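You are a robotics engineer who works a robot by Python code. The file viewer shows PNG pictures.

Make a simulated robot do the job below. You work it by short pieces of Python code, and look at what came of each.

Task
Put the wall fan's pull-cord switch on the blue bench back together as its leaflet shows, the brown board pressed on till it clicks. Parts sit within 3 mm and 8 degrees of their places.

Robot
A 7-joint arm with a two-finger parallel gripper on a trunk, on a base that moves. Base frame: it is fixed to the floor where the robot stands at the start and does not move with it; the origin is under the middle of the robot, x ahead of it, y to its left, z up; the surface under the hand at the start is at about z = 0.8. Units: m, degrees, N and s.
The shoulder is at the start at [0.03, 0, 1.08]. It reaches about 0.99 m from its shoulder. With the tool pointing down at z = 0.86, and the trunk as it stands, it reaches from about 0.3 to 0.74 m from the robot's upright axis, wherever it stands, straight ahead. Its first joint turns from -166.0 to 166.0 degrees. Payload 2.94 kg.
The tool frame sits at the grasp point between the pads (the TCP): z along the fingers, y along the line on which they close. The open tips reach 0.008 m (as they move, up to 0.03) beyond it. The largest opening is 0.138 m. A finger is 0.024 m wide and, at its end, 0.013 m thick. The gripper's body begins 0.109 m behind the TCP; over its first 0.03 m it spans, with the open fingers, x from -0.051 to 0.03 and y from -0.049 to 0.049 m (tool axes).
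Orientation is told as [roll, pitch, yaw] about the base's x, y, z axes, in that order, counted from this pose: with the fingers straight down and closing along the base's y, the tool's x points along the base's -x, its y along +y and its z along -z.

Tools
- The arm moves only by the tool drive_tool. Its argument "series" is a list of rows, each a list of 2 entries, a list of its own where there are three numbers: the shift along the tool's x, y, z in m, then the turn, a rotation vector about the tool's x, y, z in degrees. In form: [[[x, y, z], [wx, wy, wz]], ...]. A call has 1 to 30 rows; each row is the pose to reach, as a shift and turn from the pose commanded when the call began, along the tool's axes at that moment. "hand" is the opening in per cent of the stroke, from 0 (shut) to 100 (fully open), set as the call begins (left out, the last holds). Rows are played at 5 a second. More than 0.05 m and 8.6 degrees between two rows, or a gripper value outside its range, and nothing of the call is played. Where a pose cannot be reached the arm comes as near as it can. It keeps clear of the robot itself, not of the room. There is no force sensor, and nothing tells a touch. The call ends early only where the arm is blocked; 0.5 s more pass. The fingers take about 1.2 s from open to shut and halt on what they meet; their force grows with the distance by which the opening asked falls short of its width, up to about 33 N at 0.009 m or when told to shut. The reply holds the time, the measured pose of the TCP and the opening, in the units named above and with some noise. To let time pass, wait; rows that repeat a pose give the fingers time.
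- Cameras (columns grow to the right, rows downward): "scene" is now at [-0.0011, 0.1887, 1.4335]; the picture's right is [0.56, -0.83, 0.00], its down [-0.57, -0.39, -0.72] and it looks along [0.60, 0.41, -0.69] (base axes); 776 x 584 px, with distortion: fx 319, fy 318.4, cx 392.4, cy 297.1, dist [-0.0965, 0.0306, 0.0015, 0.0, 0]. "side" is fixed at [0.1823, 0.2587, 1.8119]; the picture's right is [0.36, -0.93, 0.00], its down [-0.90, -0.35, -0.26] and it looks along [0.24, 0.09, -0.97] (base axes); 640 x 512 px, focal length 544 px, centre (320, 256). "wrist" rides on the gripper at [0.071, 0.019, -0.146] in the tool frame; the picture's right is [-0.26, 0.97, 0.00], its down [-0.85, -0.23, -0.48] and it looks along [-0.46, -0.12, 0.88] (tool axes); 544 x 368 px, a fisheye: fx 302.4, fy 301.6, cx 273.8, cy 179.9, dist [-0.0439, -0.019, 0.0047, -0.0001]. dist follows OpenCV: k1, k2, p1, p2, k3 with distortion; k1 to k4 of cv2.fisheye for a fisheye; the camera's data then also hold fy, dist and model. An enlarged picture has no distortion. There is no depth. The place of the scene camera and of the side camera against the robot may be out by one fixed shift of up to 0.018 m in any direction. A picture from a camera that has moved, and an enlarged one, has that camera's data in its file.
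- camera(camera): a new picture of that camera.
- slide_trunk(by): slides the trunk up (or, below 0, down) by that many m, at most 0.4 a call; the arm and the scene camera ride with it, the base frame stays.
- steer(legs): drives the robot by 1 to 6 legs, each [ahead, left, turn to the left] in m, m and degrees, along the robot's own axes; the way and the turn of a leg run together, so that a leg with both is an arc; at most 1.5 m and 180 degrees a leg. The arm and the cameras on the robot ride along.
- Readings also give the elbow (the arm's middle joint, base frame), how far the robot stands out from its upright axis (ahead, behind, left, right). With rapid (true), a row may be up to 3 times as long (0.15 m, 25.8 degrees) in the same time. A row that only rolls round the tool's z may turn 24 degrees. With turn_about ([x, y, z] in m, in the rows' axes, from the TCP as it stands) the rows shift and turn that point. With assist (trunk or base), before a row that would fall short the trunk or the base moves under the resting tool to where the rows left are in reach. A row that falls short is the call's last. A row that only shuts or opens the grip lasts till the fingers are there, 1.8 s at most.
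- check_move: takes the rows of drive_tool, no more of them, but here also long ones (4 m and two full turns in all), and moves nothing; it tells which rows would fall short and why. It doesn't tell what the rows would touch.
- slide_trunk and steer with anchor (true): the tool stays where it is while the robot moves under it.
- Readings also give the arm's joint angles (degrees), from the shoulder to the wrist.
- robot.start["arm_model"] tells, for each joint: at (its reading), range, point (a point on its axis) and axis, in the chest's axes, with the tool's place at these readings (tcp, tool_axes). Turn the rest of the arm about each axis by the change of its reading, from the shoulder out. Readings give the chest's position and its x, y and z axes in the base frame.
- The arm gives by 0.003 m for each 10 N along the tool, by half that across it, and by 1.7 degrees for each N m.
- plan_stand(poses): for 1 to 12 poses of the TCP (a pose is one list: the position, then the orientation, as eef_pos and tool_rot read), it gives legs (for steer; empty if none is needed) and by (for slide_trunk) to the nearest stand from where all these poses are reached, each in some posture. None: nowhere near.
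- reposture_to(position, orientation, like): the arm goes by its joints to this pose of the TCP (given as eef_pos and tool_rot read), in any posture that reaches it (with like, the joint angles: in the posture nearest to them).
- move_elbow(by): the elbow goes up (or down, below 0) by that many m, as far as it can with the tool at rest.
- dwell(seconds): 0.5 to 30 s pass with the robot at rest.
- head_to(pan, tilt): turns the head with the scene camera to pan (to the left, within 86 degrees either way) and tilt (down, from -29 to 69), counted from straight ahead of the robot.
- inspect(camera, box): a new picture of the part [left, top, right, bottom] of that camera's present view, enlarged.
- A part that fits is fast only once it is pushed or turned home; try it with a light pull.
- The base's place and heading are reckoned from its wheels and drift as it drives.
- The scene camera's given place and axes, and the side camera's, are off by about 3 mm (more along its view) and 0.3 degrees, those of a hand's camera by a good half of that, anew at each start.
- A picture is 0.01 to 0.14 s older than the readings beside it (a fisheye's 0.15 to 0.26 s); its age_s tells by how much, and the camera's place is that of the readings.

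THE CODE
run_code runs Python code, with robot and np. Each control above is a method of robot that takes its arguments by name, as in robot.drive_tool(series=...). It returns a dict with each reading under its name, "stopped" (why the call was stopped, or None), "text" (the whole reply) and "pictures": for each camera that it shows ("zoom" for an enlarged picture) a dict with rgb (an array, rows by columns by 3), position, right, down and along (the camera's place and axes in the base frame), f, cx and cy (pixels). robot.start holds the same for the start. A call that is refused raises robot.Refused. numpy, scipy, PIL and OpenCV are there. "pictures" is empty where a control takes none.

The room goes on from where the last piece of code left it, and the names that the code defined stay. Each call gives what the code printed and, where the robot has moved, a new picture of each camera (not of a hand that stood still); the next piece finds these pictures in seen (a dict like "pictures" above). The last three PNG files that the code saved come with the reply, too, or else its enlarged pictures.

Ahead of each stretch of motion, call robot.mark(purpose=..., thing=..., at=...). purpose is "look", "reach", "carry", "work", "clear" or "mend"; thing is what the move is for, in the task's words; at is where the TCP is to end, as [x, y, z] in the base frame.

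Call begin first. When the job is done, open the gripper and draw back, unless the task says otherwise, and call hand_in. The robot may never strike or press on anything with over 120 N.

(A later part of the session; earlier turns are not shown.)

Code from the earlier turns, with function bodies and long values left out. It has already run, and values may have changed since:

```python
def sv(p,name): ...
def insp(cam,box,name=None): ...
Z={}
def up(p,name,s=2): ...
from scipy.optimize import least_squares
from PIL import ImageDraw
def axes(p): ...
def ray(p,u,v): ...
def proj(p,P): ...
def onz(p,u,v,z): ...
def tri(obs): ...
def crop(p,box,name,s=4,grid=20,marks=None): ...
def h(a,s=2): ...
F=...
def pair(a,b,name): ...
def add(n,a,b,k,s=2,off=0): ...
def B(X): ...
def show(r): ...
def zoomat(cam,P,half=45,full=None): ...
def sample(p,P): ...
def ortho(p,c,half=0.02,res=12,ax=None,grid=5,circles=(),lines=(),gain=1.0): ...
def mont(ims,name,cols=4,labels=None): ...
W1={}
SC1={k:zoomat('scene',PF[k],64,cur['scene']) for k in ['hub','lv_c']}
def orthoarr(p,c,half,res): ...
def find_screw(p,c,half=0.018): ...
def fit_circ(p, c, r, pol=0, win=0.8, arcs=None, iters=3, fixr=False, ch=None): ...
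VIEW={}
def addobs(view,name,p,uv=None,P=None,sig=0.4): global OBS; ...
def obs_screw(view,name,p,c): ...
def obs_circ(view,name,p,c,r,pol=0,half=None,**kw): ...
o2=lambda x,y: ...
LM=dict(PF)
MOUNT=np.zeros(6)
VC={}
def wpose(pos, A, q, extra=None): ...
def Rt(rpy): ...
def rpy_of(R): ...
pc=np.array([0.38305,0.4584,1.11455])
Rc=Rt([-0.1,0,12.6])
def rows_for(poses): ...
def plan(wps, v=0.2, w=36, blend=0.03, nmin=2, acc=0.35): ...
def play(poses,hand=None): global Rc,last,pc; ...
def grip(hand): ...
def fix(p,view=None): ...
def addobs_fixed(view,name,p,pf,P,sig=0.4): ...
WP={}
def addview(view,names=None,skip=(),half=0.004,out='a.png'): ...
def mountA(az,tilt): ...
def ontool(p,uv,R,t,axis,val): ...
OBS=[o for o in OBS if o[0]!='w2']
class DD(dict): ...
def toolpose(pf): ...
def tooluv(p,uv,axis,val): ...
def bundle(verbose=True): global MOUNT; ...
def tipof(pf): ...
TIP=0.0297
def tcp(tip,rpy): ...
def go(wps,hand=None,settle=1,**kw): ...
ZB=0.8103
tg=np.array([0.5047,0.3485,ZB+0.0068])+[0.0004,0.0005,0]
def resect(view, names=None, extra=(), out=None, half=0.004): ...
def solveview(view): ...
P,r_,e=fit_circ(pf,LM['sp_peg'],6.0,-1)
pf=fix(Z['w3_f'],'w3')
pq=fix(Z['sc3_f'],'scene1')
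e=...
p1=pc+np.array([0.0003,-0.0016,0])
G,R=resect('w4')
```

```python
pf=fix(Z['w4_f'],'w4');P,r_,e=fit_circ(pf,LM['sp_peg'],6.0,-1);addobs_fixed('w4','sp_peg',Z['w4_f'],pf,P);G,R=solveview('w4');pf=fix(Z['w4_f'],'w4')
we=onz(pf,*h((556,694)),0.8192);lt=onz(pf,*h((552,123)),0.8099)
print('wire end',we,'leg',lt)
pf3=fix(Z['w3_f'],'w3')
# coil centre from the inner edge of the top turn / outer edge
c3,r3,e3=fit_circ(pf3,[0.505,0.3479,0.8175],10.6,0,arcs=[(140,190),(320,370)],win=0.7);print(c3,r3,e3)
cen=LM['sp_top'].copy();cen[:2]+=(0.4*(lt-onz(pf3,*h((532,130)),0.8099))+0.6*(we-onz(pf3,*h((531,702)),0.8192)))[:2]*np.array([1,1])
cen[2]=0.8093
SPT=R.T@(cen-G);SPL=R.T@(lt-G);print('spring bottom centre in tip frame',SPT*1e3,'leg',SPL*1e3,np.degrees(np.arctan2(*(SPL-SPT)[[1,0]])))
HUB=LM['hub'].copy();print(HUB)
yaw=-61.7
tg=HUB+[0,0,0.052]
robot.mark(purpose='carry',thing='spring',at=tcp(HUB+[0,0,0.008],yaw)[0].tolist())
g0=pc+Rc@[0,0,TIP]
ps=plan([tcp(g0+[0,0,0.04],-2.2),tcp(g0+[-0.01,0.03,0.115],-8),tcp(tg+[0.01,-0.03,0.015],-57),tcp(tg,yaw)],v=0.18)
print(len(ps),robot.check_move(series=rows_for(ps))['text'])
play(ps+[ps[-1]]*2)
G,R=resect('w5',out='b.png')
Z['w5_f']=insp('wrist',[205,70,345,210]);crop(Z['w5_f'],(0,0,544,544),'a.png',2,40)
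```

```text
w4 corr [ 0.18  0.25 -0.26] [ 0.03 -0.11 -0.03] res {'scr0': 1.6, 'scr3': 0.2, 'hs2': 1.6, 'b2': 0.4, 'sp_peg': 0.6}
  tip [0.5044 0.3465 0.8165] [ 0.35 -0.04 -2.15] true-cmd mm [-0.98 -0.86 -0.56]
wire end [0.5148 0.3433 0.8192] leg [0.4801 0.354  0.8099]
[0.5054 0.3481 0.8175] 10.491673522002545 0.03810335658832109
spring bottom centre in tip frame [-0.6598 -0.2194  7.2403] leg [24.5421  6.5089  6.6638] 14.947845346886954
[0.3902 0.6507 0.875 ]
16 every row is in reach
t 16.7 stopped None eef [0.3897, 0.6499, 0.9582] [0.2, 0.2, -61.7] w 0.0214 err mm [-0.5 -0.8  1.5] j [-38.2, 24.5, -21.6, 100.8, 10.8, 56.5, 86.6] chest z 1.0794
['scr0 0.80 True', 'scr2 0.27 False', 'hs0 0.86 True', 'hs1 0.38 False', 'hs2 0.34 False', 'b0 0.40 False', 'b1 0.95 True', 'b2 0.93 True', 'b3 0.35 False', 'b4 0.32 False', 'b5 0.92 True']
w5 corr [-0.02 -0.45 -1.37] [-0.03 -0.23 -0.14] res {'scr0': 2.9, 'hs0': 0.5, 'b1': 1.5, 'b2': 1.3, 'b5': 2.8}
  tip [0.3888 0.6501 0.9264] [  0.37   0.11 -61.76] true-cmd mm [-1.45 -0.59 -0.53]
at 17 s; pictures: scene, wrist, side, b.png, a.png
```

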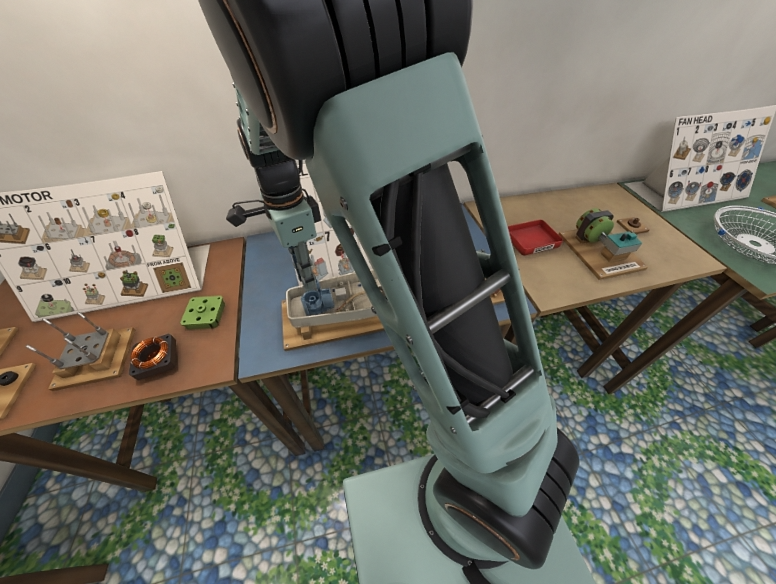

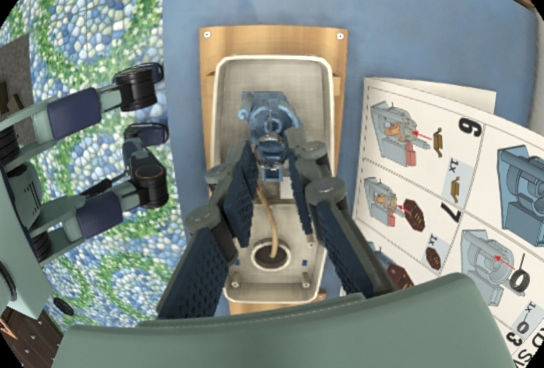

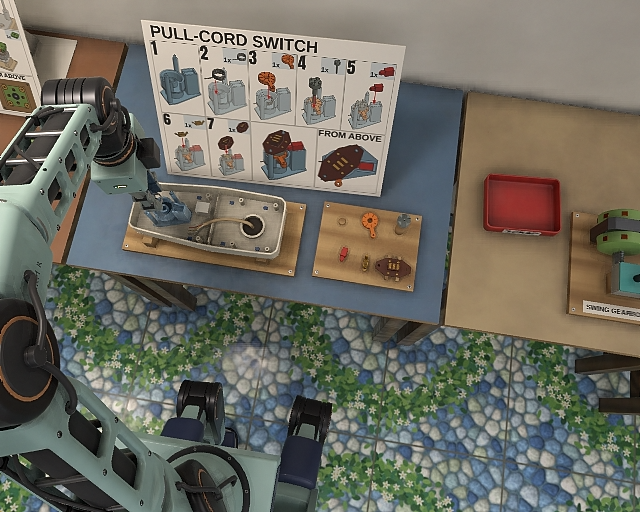

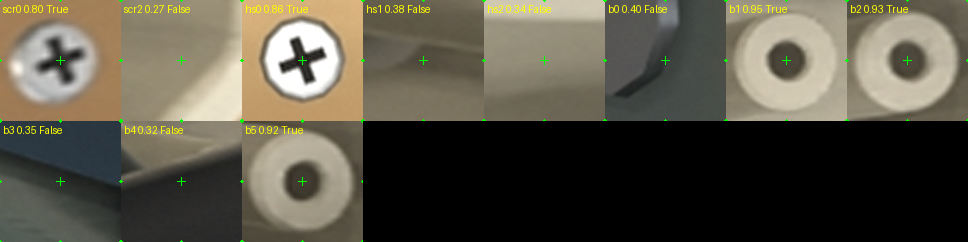

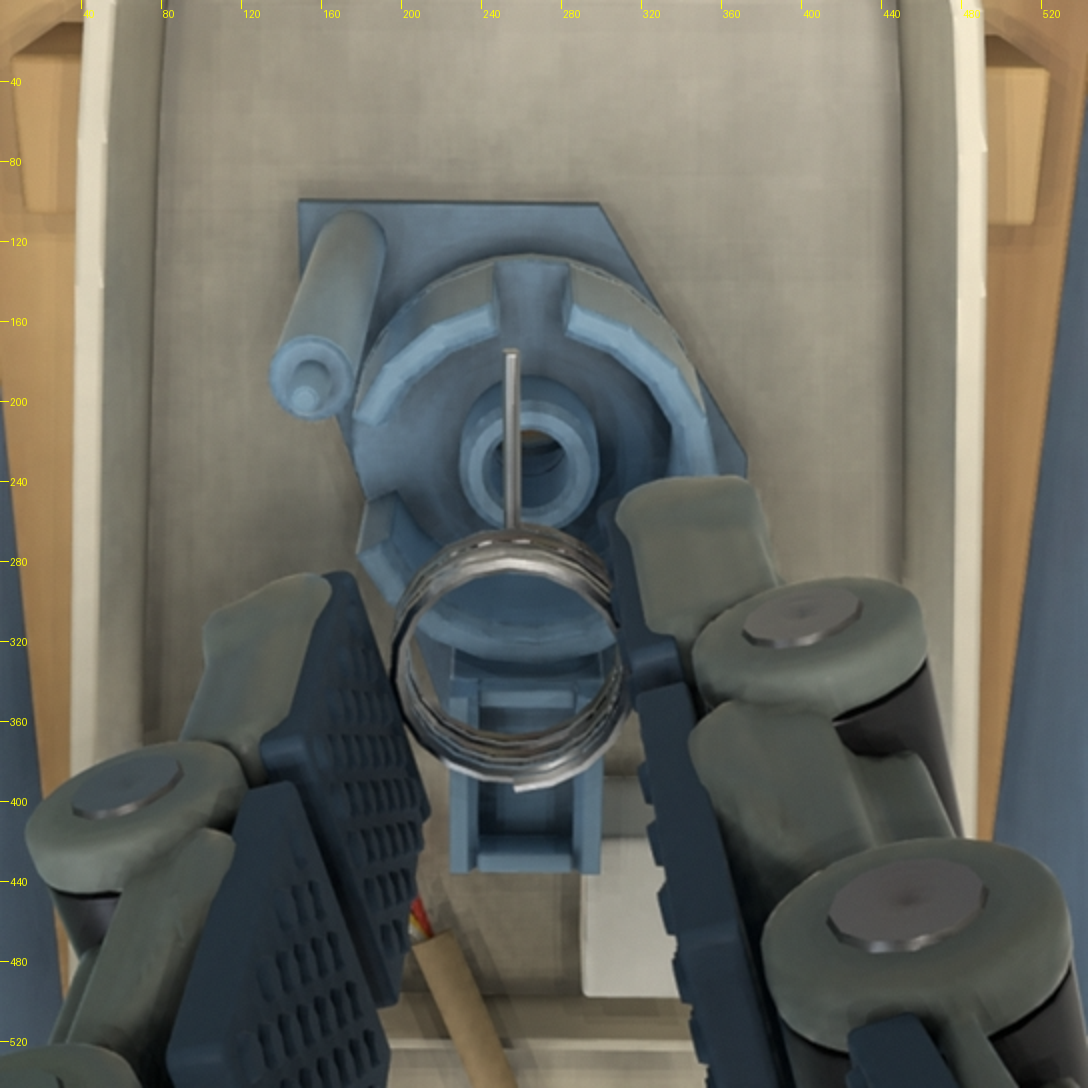

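```python
LM['hs3']=LM['hs0']+(LM['hs2']-LM['hs1'])
p=SC1['hub'];pf=fix(p,'scene1');P,s=find_screw(pf,LM['hs3'],0.009);addobs_fixed('scene1','hs3',p,pf,P);print(s,(P-LM['hs3'])*1e3)
addview('w5',['hs3'],out=None)
def circ_obs(view,name,r,pol,p=None,arcs=None,win=0.8,c=None,sig=0.4):
    p=p or zoomat('wrist',LM[name],45);pf=fix(p,view)
    P,r_,e=fit_circ(pf,LM[name] if c is None else c,r,pol,arcs=arcs,win=win);addobs_fixed(view,name,p,pf,P,sig)
    print(view,name,'off',((P-LM[name])*1e3).round(2),'r %.2f e %.3f'%(r_,e));return ortho(pf,P,r*1.4e-3,100/r,circles=[(0,0,r_)],grid=50)
ims=[circ_obs('w5','hub',4.3,1,arcs=[(-70,-10),(20,170),(215,290)])]
ims+=[circ_obs(v,'p1sh',3.9,0,p=p,arcs=a,win=0.7) for v,p,a in [('w5',None,None),('side',Z['h_side2'],[(150,400)]),('scene0',Z['h_scene2'],[(150,400)]),('scene1',SC1['hub'],[(150,390)]),('w1',W1['hub'],[(170,440)])]]
ims+=[circ_obs(v,'p2sh',3.9,0,p=p,arcs=a,win=0.7) for v,p,a in [('side',Z['h_side2'],[(150,400)]),('scene0',Z['h_scene2'],[(150,400)]),('scene1',SC1['hub'],[(150,390)]),('w1',W1['hub'],[(170,440)])]]
mont(ims,'a.png',5)
SD=bundle()
```

```text
0.7349547 [-0.0045 -0.2384  0.    ]
['hs3 0.87 True']
w5 hub off [-0.01  0.13  0.  ] r 4.36 e 0.020
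w5 p1sh off [-0.07  0.05  0.  ] r 4.00 e 0.046
side p1sh off [-0.16 -0.17  0.  ] r 4.04 e 0.040
scene0 p1sh off [-0.22 -0.2   0.  ] r 4.09 e 0.072
scene1 p1sh off [-0.37 -0.14  0.  ] r 4.00 e 0.034
w1 p1sh off [-0.1   0.05  0.  ] r 4.04 e 0.036
side p2sh off [-0.19 -0.09  0.  ] r 4.03 e 0.040
scene0 p2sh off [-0.2 -0.1  0. ] r 4.09 e 0.059
scene1 p2sh off [-0.31 -0.03  0.  ] r 4.01 e 0.041
w1 p2sh off [-0.11  0.03  0.  ] r 3.97 e 0.058
mount [ 1.9194 -1.7689 -1.2281] [-0.153   0.0528  0.0651] G [-0.0968 -0.0037 29.6462]
scene0 [-6.72  5.69 -6.94] [-0.206 -0.188  0.403] rms 0.57
scene1 [-5.56  8.61 -7.72] [-0.274 -0.141  0.22 ] rms 1.01
side [ -3.86   9.92 -12.03] [-0.158 -0.071  0.251] rms 0.33
w1 [ 0.17 -0.16  0.93] [-0.172  0.028 -0.019] rms 1.34
w2 [-0.36 -0.6  -0.31] [0.007 0.003 0.035] rms 0.9
w3 [-0.12  0.7   0.24] [-0.033 -0.04   0.084] rms 0.22
w4 [ 0.25  0.23 -0.09] [ 0.007 -0.064  0.015] rms 0.78
w5 [ 0.09 -0.19 -0.61] [ 0.06  -0.17  -0.141] rms 0.61
bad [('w1', 'hs2', 4.2)]
at 17 s; pictures: a.png
```

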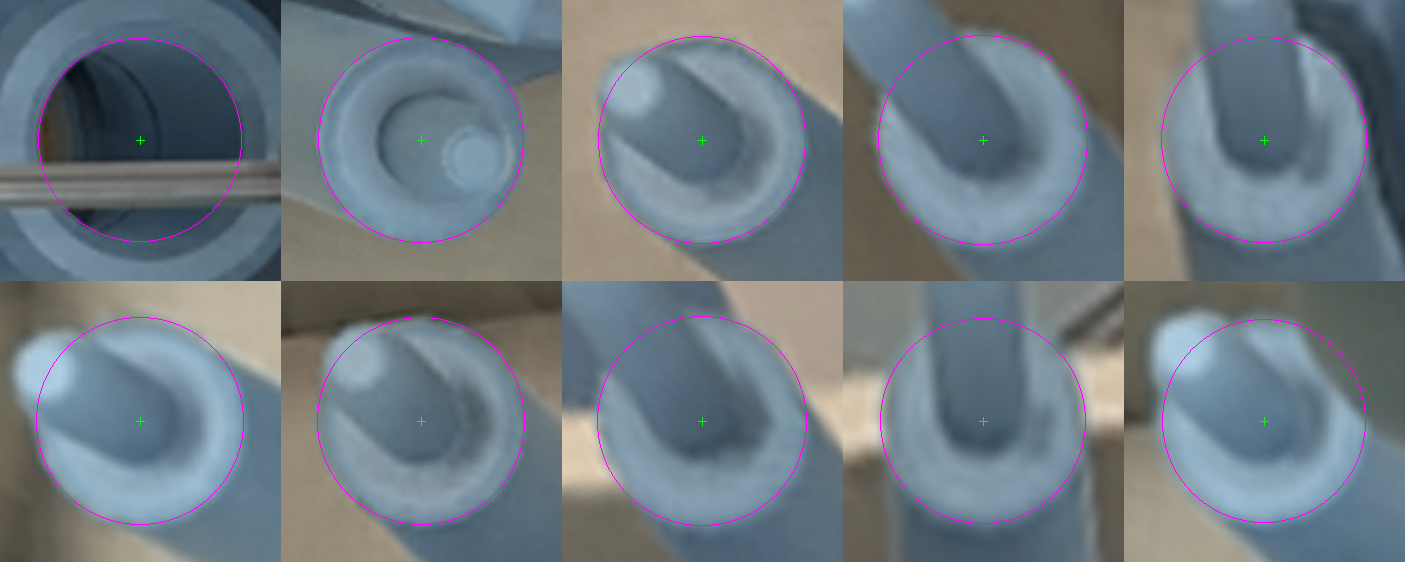

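```python
d=LM['p2sh']-LM['p1sh'];print('posts',np.degrees(np.arctan2(d[1],d[0])),np.linalg.norm(d),(LM['p2sh']+LM['p1sh'])/2-LM['hub'])
d=LM['hs1']-LM['hs0'];print(np.degrees(np.arctan2(d[1],d[0])))
ang=np.radians(-77.72);ex=np.array([np.cos(ang),np.sin(ang),0]);ey=np.array([-np.sin(ang),np.cos(ang),0]);ez=np.array([0,0,1.])
HUB=LM['hub'].copy()
def Hc(X): d=np.array(X)-HUB;return np.round([d@ex*1e3,d@ey*1e3,d[2]*1e3],2)
def Hw(x,y,z): return HUB+(x*ex+y*ey+z*ez)/1e3
for k in F: print(k,Hc(LM[k]))
def circ3(c,r,n=48,a1=None,a2=None):
    a1=ex if a1 is None else a1;a2=ey if a2 is None else a2
    t=np.linspace(0,2*np.pi,n+1);return np.array(c)+r/1e3*(np.cos(t)[:,None]*a1+np.sin(t)[:,None]*a2)
def overlay(pf,curves,name=None,s=2,box=None,cols=None,gain=1.0):
    q=dict(pf);q['rgb']=np.clip(pf['rgb']*gain,0,255).astype(np.uint8)
    box=box or (0,0,pf['rgb'].shape[1],pf['rgb'].shape[0]);im=crop(q,box,None,s,40);d=ImageDraw.Draw(im)
    for i,cv_ in enumerate(curves):
        uv=np.atleast_2d(proj(pf,cv_));xy=[((u-box[0]+.5)*s,(v-box[1]+.5)*s) for u,v in uv];col=cols[i] if cols else (255,0,255)
        if len(xy)==1: d.ellipse([xy[0][0]-2,xy[0][1]-2,xy[0][0]+2,xy[0][1]+2],fill=col)
        else: d.line(xy,fill=col)
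    if name: im.save(name)
    return im
# spring in the fingers (recomputed with the new fit)
pf=fix(Z['w4_f'],'w4');G,R=tipof(pf);ZB=LM['sp_leg'][2]-0.0007;print('ZB',ZB,LM['scr0'])
pf3=fix(Z['w3_f'],'w3');c3,r3,e3=fit_circ(pf3,[0.505,0.3479,ZB+.0085],10.6,0,arcs=[(140,190),(320,370)],win=0.7)
lt=onz(pf,*h((552,123)),ZB+.0007);we=onz(pf,*h((556,694)),ZB+.01)
sh_=0.4*(lt-onz(pf3,*h((532,130)),ZB+.0007))+0.6*(we-onz(pf3,*h((531,702)),ZB+.01))
cen=LM['sp_top']+sh_;cen[2]=ZB
SPT=R.T@(cen-G);SPL=R.T@(lt-G);SPE=R.T@(we-G);print(SPT*1e3,SPL*1e3)
pf=fix(Z['w5_f'],'w5');G,R=tipof(pf);print('tip',Hc(G),rpy_of(R),'cmd',Hc(pc+Rc@[0,0,TIP]),'spring',Hc(G+R@SPT),'leg',Hc(G+R@SPL))
c=G+R@SPT
overlay(pf,[circ3(Hw(0,0,0),4.35),circ3(Hw(0,0,-11),7.6),circ3(Hw(0,0,7),19.5),circ3(c+[0,0,.0007],10.6),circ3(c+[0,0,.009],9.2),G+R@SPL,G+R@SPE],'a.png',3,(100,80,400,440),gain=1.3)
```

```text
posts -27.87779127925394 0.05409911783620756 [-0.      0.0001  0.0275]
-77.74519956006056
hub [0. 0. 0.]
p1tip [-16.95 -21.12  35.39]
p1sh [-17.54 -20.66  27.42]
p2tip [17.85 20.15 35.6 ]
p2sh [17.35 20.68 27.63]
slotA_far_top [-18.92   3.98   7.21]
slotA_near_top [-19.31  -4.3    6.6 ]
slotB_l_top [ -7.71 -18.21   6.16]
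slotB_r_top [  7.95 -18.55   7.06]
slotB_r_bot [  7.63 -18.53 -10.95]
slotA_far_bot_in [-15.66   3.64 -10.84]
tw_nl [21.14 -8.31 13.72]
tw_nr [42.59 -8.51 14.11]
tw_fr [42.41  8.15 13.94]
tw_fl [21.24  8.08 14.22]
tw_nr_floor [42.08 -8.27  8.65]
tw_nr_base [ 42.37  -8.3  -29.12]
base_c [ 44.77 -10.44 -29.4 ]
ZB 0.8089635442881927 [0.5266 0.3853 0.8096]
[-0.8003 -0.2543  7.6846] [24.4385  6.5116  7.0252]
tip [ 0.21 -1.64 52.2 ] [  0.3585   0.2221 -61.7612] cmd [ 0.43 -0.16 52.1 ] spring [ 1.01 -1.63 44.51] leg [-25.11  -2.06  45.31]
at 17 s; pictures: a.png
```

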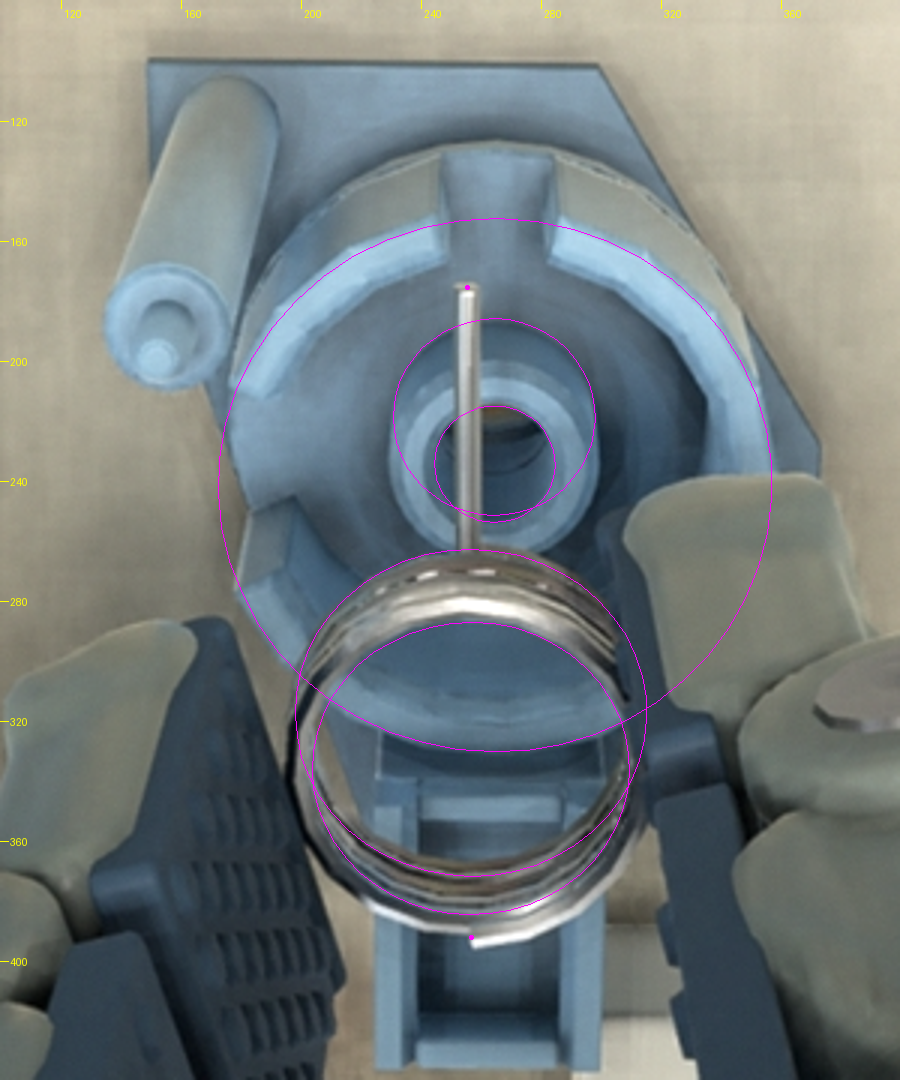

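```python
def dH(x,y,z): return (x*ex+y*ey+z*ez)/1e3
def cmdtip(): return pc+Rc@[0,0,TIP]
g0=cmdtip();yaw=-62.6
go([tcp(g0+dH(-0.9,1.2,-14),yaw),tcp(g0+dH(-0.9,1.2,-42.9),yaw)],v=0.05,blend=0.008,settle=2)
HN=['hs0','hs3','b0','b1','b2','b3','b4','b5']
def hview(view,hub_arcs=None,p1=True,p2=False,names=HN,box=(205,70,345,210)):
    addview(view,names,out=None);solveview(view);ims=[]
    if hub_arcs: ims.append(circ_obs(view,'hub',4.35,1,arcs=hub_arcs,win=0.6))
    if p1: ims.append(circ_obs(view,'p1sh',4.0,0,arcs=None if p1 is True else p1,win=0.5))
    if p2: ims.append(circ_obs(view,'p2sh',4.0,0,arcs=None if p2 is True else p2,win=0.5))
    if ims: mont(ims,'b.png');G,R=solveview(view)
    Z[view+'_f']=insp('wrist',list(box));pf=fix(Z[view+'_f'],view);G,R=tipof(pf)
    print('tip H',Hc(G),'cmd H',Hc(cmdtip()));return pf,G,R
pf,G,R=hview('w6',hub_arcs=[(0,360)],box=(215,95,325,205))
print('spring',Hc(G+R@SPT),'leg',Hc(G+R@SPL));c=G+R@SPT
overlay(pf,[circ3(Hw(0,0,0),4.35),circ3(Hw(0,0,7),19.5),circ3(c+[0,0,.0007],10.6),G+R@SPL,G+R@SPE],'a.png',2,gain=1.3)
Z['s6']=insp('side',[138,182,200,232]);Z['sc6']=insp('scene',[295,275,340,310]);pair(Z['s6'],Z['sc6'],'c.png')
```

```text
t 18.8 stopped None eef [0.3912, 0.6512, 0.9147] [0.0, 0.2, -62.5] w 0.0214 err mm [ 0.  -0.6  0.9] j [-37.2, 28.5, -20.6, 102.8, 12.7, 50.9, 85.9] chest z 1.0794
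['hs0 0.86 True', 'hs3 0.86 True', 'b0 0.37 False', 'b1 0.94 True', 'b3 0.34 False', 'b4 0.54 False']
w6 corr [-0.1   0.34 -0.99] [-0.11 -0.12  0.03] res {'hs0': 0.9, 'hs3': 0.9, 'b1': 0.5}
  tip [0.3903 0.6513 0.8833] [  0.09   0.   -62.45] true-cmd mm [-0.91 -0.59 -0.72]
w6 hub off [-0.05  0.23  0.  ] r 4.13 e 0.052
w6 p1sh off [ 0.02 -0.06  0.  ] r 4.04 e 0.027
w6 corr [-0.11  0.35 -0.97] [-0.11 -0.12  0.03] res {'hs0': 0.9, 'hs3': 1.1, 'b1': 0.1, 'hub': 3.4, 'p1sh': 1.3}
  tip [0.3903 0.6513 0.8834] [  0.09  -0.   -62.46] true-cmd mm [-0.92 -0.59 -0.7 ]
tip H [-0.09  0.01  8.51] cmd H [-0.47  1.04  9.2 ]
spring [ 0.75 -0.01  0.82] leg [-25.38  -0.13   1.49]
at 19 s; pictures: scene, wrist, side, b.png, a.png, c.png
```

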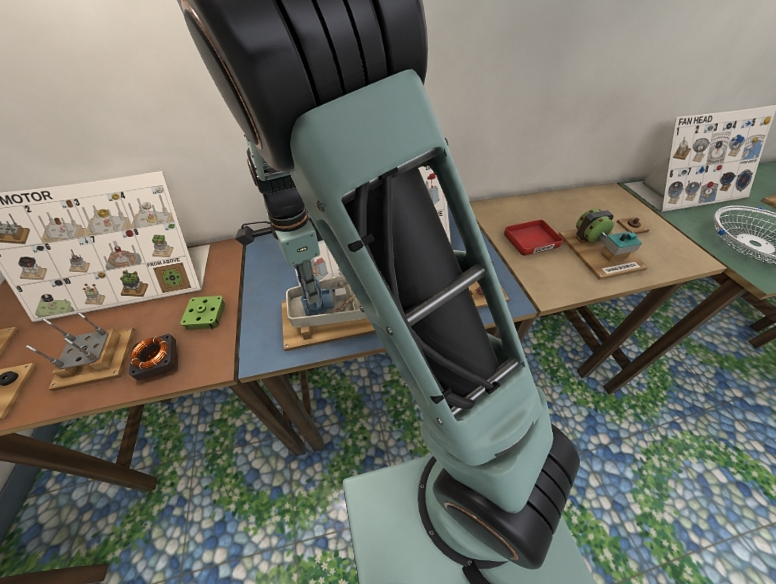

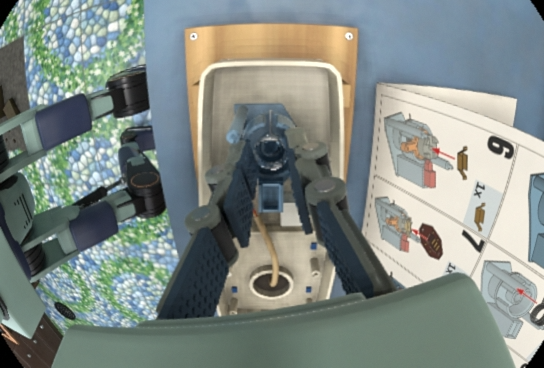

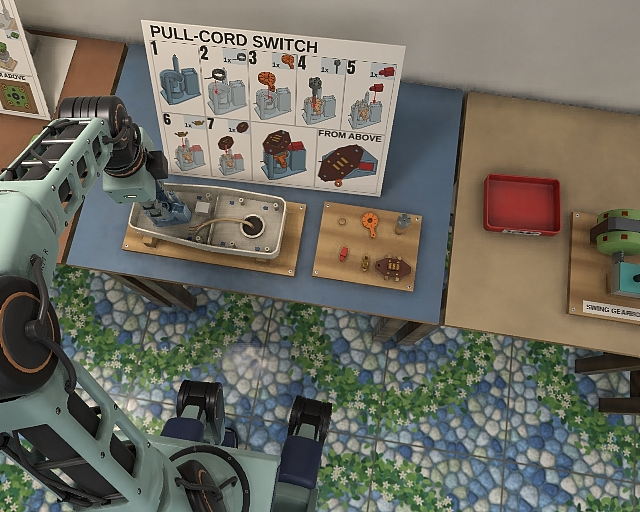

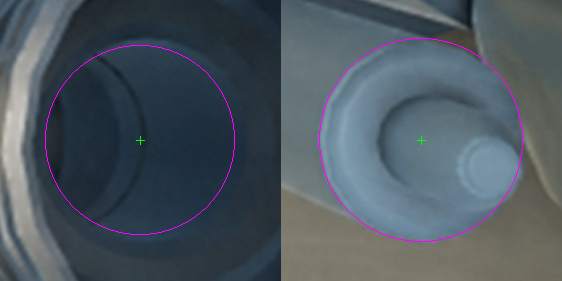

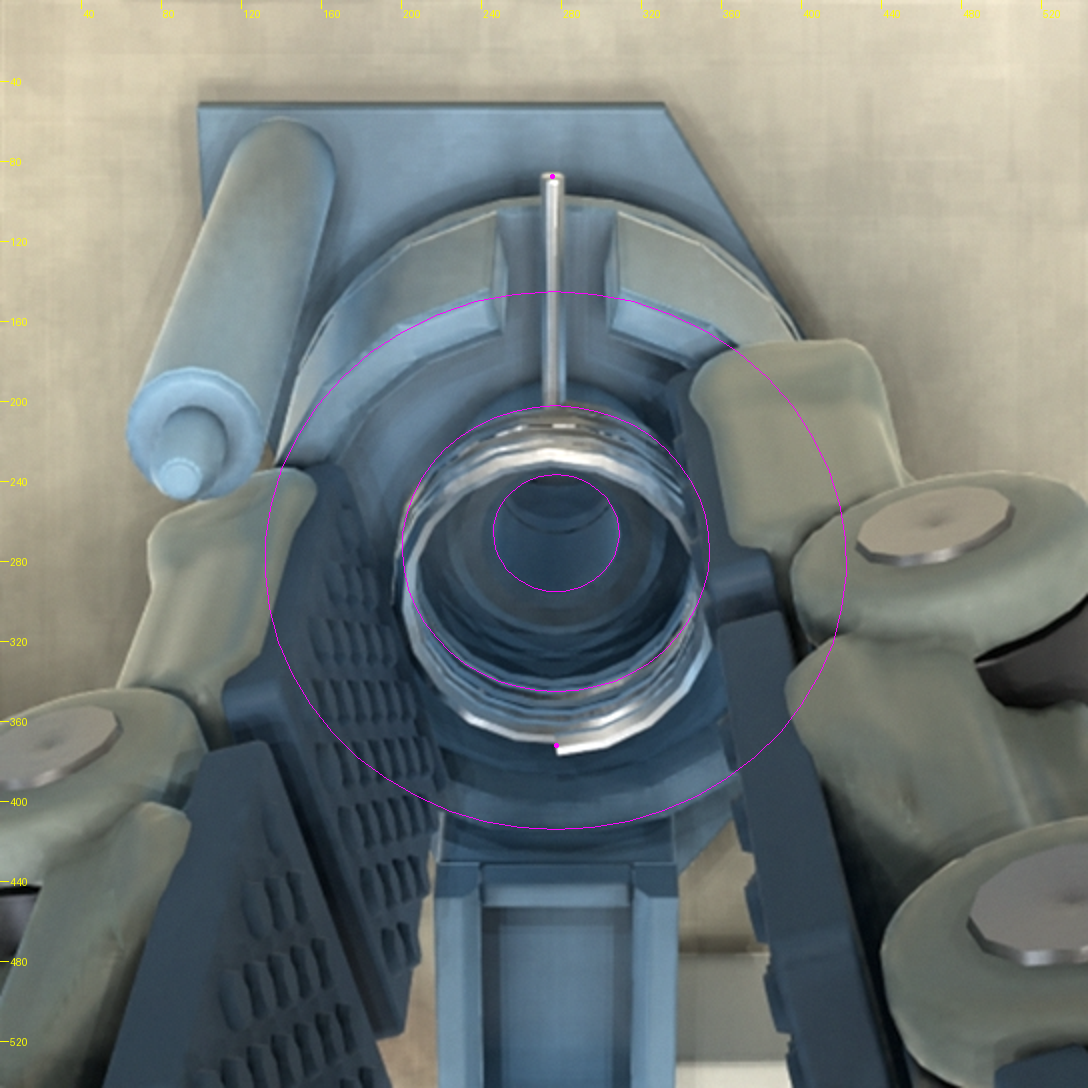

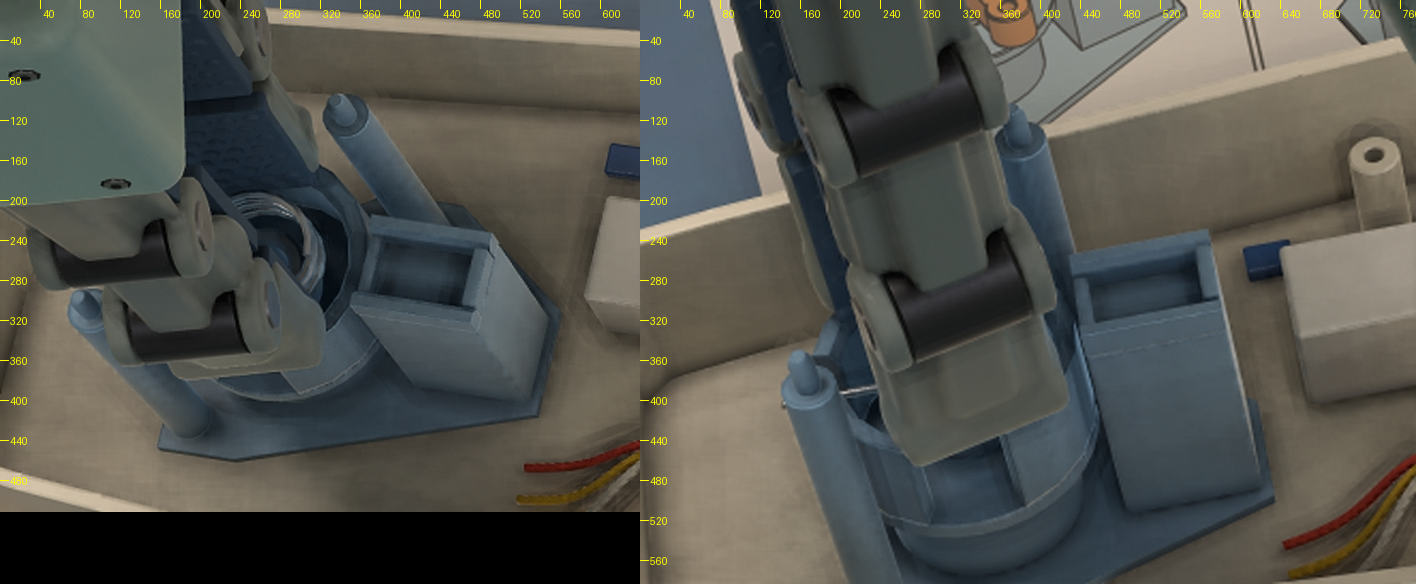

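```python
OBS=[o for o in OBS if not(o[0]=='w6' and o[1]=='hub')]
robot.mark(purpose='clear',thing='spring',at=pc.tolist())
r=grip(19.5)
pf,G,R=hview('w7',box=(215,95,325,205))
c=Hw(0,0,-11)
overlay(pf,[circ3(Hw(0,0,0),4.35),circ3(c+[0,0,.0007],10.6),Hw(-26.1,0,-10.3),Hw(9.9,0,-1)],'a.png',2,gain=1.6)
Z['s7']=insp('side',[138,182,200,232]);Z['sc7']=insp('scene',[295,275,340,310]);pair(Z['s7'],Z['sc7'],'c.png')
```

```text
t 19.4 stopped None eef [0.3912, 0.6512, 0.9148] [0.1, 0.2, -62.5] w 0.0272 err mm [ 0.  -0.6  1. ] j [-37.2, 28.5, -20.6, 102.8, 12.7, 50.9, 85.9] chest z 1.0794
['hs0 0.85 True', 'hs3 0.85 True', 'b0 0.35 False', 'b1 0.94 True', 'b3 0.38 False', 'b4 0.92 True']
w7 corr [-0.04  0.39 -1.02] [-0.13 -0.11  0.01] res {'hs0': 1.1, 'hs3': 0.9, 'b1': 0.2, 'b4': 0.7}
  tip [0.3903 0.6512 0.8834] [  0.08  -0.01 -62.48] true-cmd mm [-0.89 -0.6  -0.63]
w7 p1sh off [-0.01  0.    0.  ] r 4.02 e 0.029
w7 corr [-0.01  0.39 -1.02] [-0.13 -0.11  0.  ] res {'hs0': 1.1, 'hs3': 0.9, 'b1': 0.2, 'b4': 0.7, 'p1sh': 0.0}
  tip [0.3903 0.6512 0.8834] [  0.08  -0.01 -62.48] true-cmd mm [-0.88 -0.6  -0.63]
tip H [-0.07  0.05  8.58] cmd H [-0.47  1.04  9.2 ]
at 20 s; pictures: scene, wrist, side, b.png, a.png, c.png
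```

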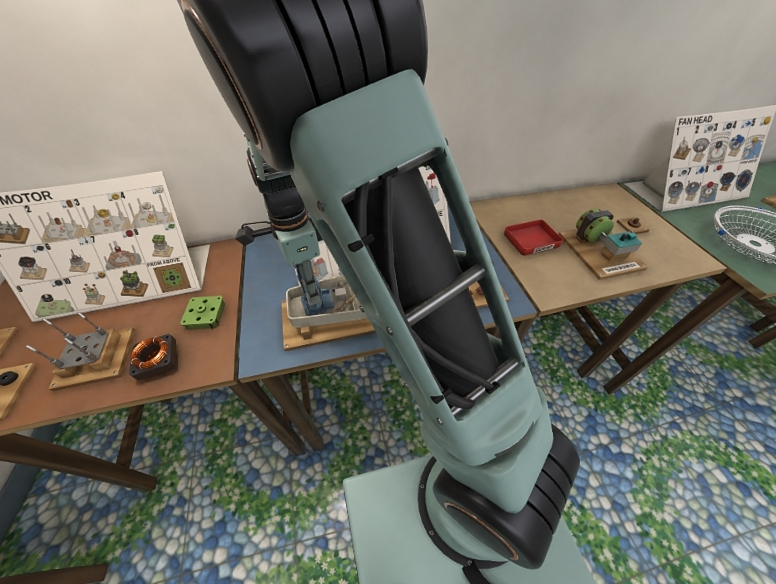

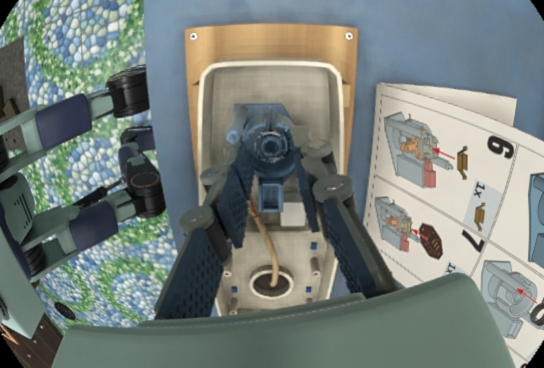

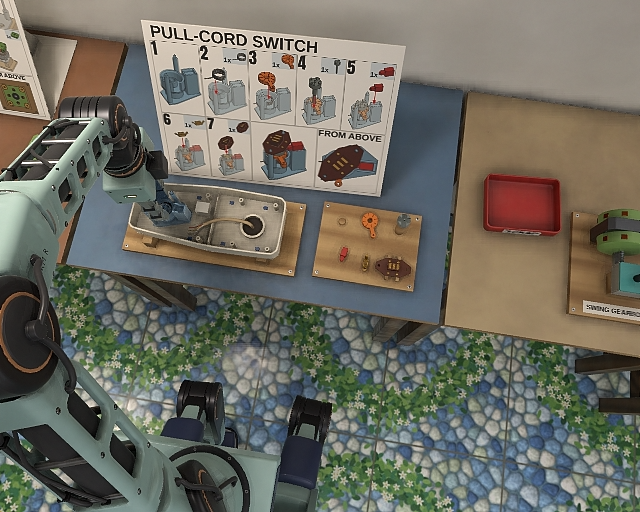

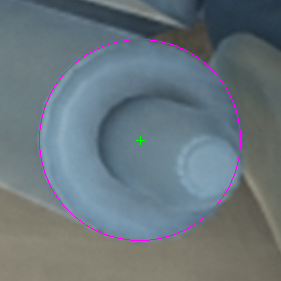

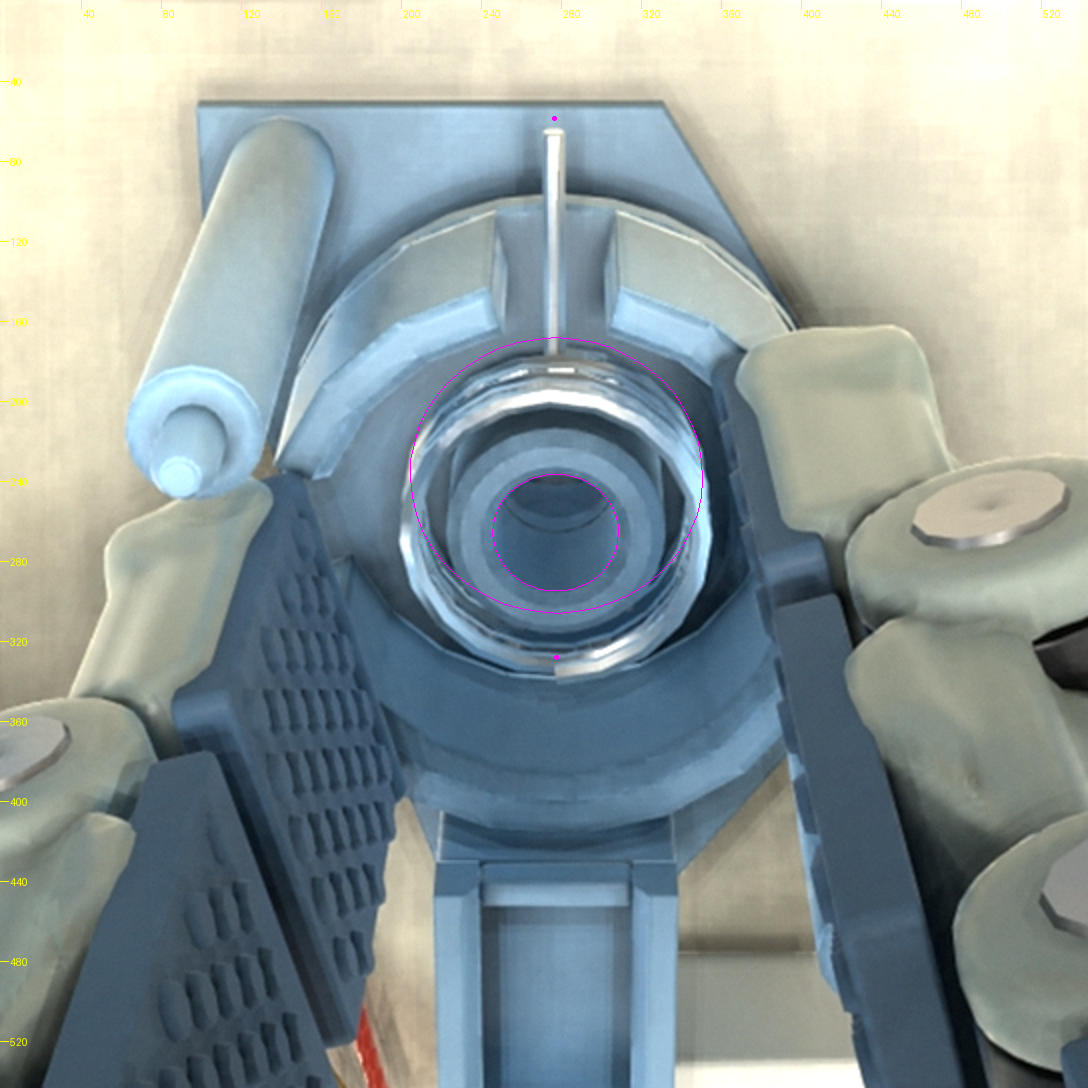

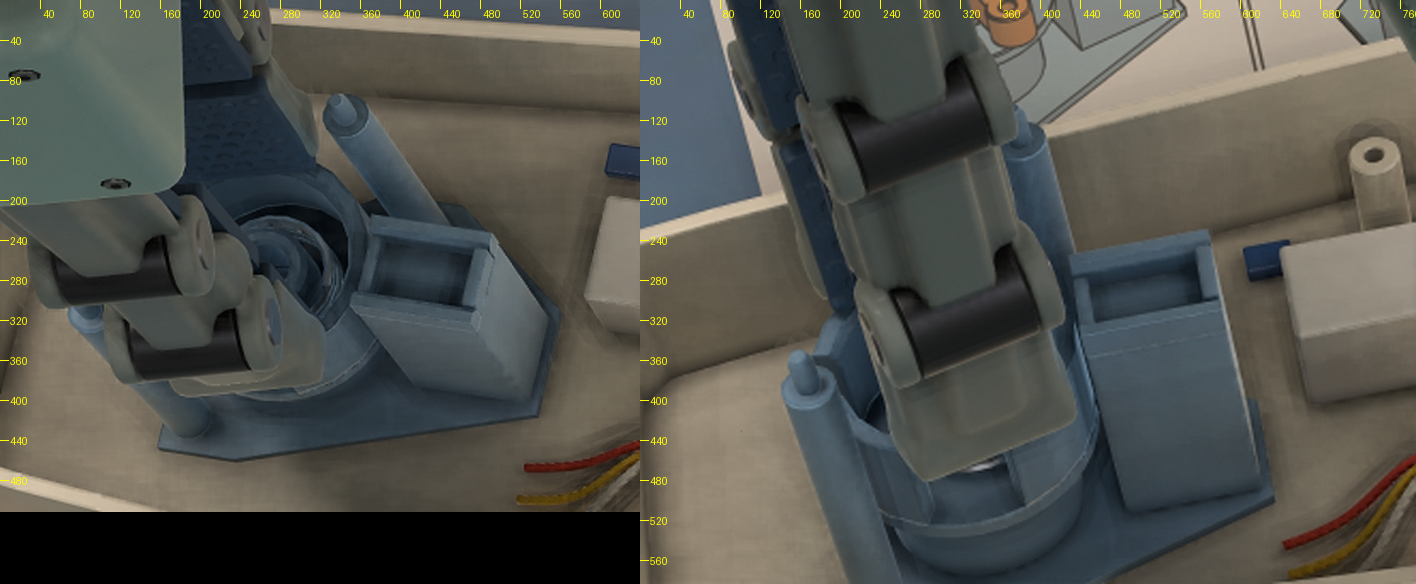

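```python
d=LM['lv_h']-LM['lv_hole'];aL=np.degrees(np.arctan2(d[1],d[0]));print(LM['lv_hole'],LM['lv_h'],aL)
yawL=aL+180
g0=cmdtip();BIAS=np.array([0.0008,0.0,0.0005])
tg=np.array([LM['lv_hole'][0],LM['lv_hole'][1],ZB+0.0057])+BIAS
robot.mark(purpose='clear',thing='spring',at=tcp(g0+[0,0,0.05],-62.6)[0].tolist())
ps=plan([tcp(g0+[0,0,0.055],-62.6),tcp(g0+[0.012,-0.04,0.065],-52),tcp(tg+[-0.01,0.03,0.11],yawL-9),tcp(tg+[0,0,0.06],yawL),tcp(tg+[0,0,0.025],yawL)],v=0.17,w=38,blend=0.015)
print(len(ps),robot.check_move(series=rows_for(ps))['text'])
for p,R in ps: print(Hc(p+R@[0,0,TIP]),rpy_of(R)[2].round(1))
```

```text
[0.525  0.299  0.8157] [0.4995 0.283  0.8169] -147.83543043049485
20 every row is in reach
[-0.47  1.04 11.34] -62.6
[-0.47  1.04 23.5 ] -62.6
[-0.47  1.04 48.25] -62.6
[13.6   2.13 67.59] -59.0
[42.28  4.68 73.25] -51.7
[71.35  9.27 71.8 ] -44.4
[100.46  14.1   69.49] -37.2
[129.57  18.94  67.17] -29.9
[158.68  23.77  64.86] -22.6
[187.79  28.61  62.54] -15.3
[216.9   33.44  60.23] -8.0
[246.01  38.28  57.91] -0.7
[275.12  43.11  55.6 ] 6.6
[304.23  47.95  53.28] 13.8
[333.15  52.73  50.56] 21.1
[353.96  55.48  30.49] 26.7
[369.87  57.2    3.16] 31.3
[372.94  57.53 -20.57] 32.2
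[372.94  57.53 -32.6 ] 32.2
[372.94  57.53 -34.68] 32.2
at 20 s; pictures: scene, wrist, side
```

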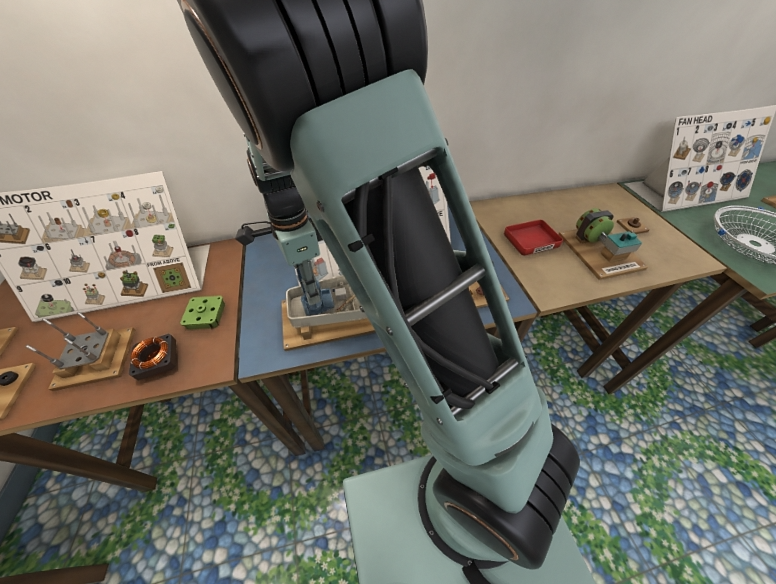

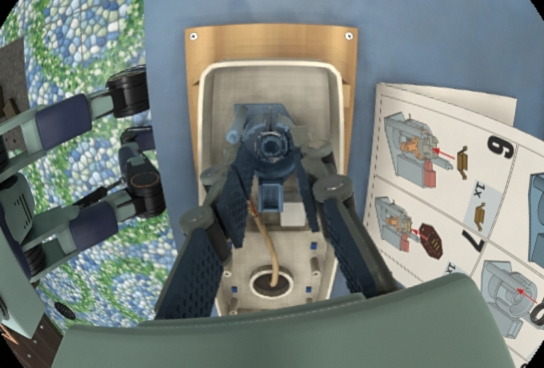

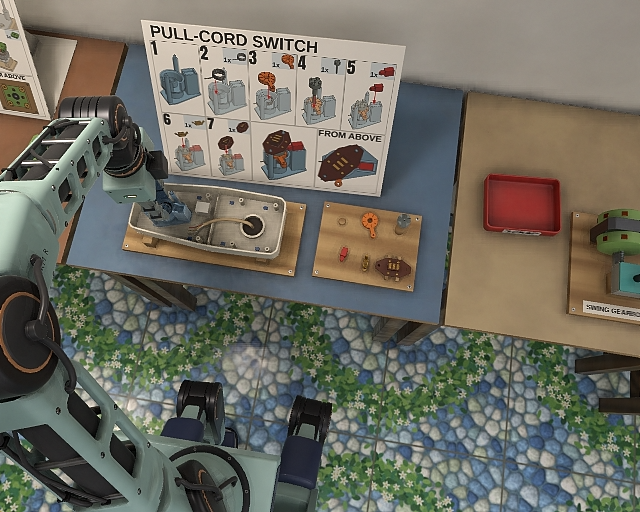

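```python
def plan(wps,v=0.17,w=37,blend=0.12,nmin=2,ta=0.6):
    # wps: (pos, rpy[, speed of the stretch that ends there]); blend in s
    P=[pc]+[np.array(x[0],float) for x in wps]
    E=[rpy_of(Rc)]+[np.array(x[1] if np.ndim(x[1]) else [0,0,x[1]],float) for x in wps]
    V=np.array([x[2] if len(x)>2 else v for x in wps])
    Q=np.hstack([np.array(P),np.array(E)])
    seg=np.maximum(np.linalg.norm(np.diff(Q[:,:3],axis=0),axis=1)/V,np.linalg.norm(np.diff(Q[:,3:],axis=0),axis=1)/w)+1e-6
    s=np.r_[0,np.cumsum(seg)];T=s[-1]
    n=800;ss=np.linspace(0,T,n+1);D=np.stack([np.interp(ss,s,Q[:,i]) for i in range(6)],1)
    if len(wps)>1:
        k=int(min(blend,seg[0],seg[-1])/T*n)
        if k>1:
            pad=np.vstack([2*D[0]-D[k:0:-1],D,2*D[-1]-D[-2:-k-2:-1]])
            D=np.stack([np.convolve(pad[:,i],np.ones(2*k+1)/(2*k+1),'valid') for i in range(6)],1)
    ta=min(ta,T);Tt=T+ta;N=max(nmin,int(np.ceil(Tt*5)))
    t=np.linspace(0,Tt,2001);vel=np.clip(np.minimum(t,Tt-t)/ta,0,1);vel=vel*vel*(3-2*vel);u=np.cumsum(vel);u/=u[-1]
    uu=np.interp(np.linspace(0,Tt,N+1)[1:],t,u)*T
    X=np.stack([np.interp(uu,ss,D[:,i]) for i in range(6)],1)
    return [(x[:3],Rt(x[3:])) for x in X]
def W(tip,rpy,v=None): return tcp(tip,rpy)+((v,) if v else ())
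robot.mark(purpose='reach',thing='orange lever',at=tcp(tg,yawL)[0].tolist())
go([W(g0+[0,0,0.055],-62.6,0.12),W(g0+[0.012,-0.04,0.065],-52),W(tg+[-0.01,0.03,0.11],yawL-9),W(tg+[0,0,0.06],yawL),W(tg+[0,0,0.025],yawL,0.1),W(tg,yawL,0.05)],hand=28.5,settle=1)
PN=['scr0','scr1','scr2','scr3','hs1','hs2','b2','b5']
G,R=resect('w8',PN)
Z['w8_f']=insp('wrist',[205,80,335,210]);pf=fix(Z['w8_f'],'w8')
ims=[circ_obs('w8','lv_hole',4.45,1,p=Z['w8_f'])];G,R=solveview('w8');pf=fix(Z['w8_f'],'w8')
print('lever in tip frame',R.T@(LM['lv_hole']-G)*1e3,'tip above board',(G[2]-ZB)*1e3)
c=LM['lv_hole']
overlay(pf,[circ3(c,4.45),circ3(c+[0,0,.0005],14.5),circ3(LM['lv_h'],1.6),circ3([c[0],c[1],ZB],14.5)],'a.png',2)
```

```text
t 24.4 stopped None eef [0.5256, 0.2994, 0.8442] [0.2, -0.1, 32.0] w 0.0391 err mm [-0.2  0.4 -0.7] j [15.9, 41.6, -7.7, 91.1, 7.1, 47.8, -45.9] chest z 1.0794
['scr0 0.82 True', 'scr1 0.32 False', 'hs1 0.82 True', 'hs2 0.80 True', 'b2 0.91 True']
w8 corr [-0.42 -1.13 -0.19] [ 0.05 -0.09  0.1 ] res {'scr0': 2.0, 'hs1': 1.6, 'hs2': 4.8, 'b2': 4.5}
  tip [0.5253 0.2988 0.8144] [ 0.08 -0.19 32.06] true-cmd mm [-0.55 -0.17 -0.79]
w8 lv_hole off [0.12 0.3  0.  ] r 4.47 e 0.010
w8 corr [-0.86 -1.36 -0.09] [ 0.06 -0.16  0.01] res {'scr0': 3.9, 'hs1': 2.1, 'hs2': 3.9, 'b2': 4.0, 'lv_hole': 0.8}
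  tip [0.5251 0.2985 0.8146] [ 0.06 -0.25 31.98] true-cmd mm [-0.75 -0.45 -0.6 ]
lever in tip frame [-0.1947  0.4083 -1.1849] tip above board 5.597408393119174
at 24 s; pictures: scene, wrist, side, a.png
```

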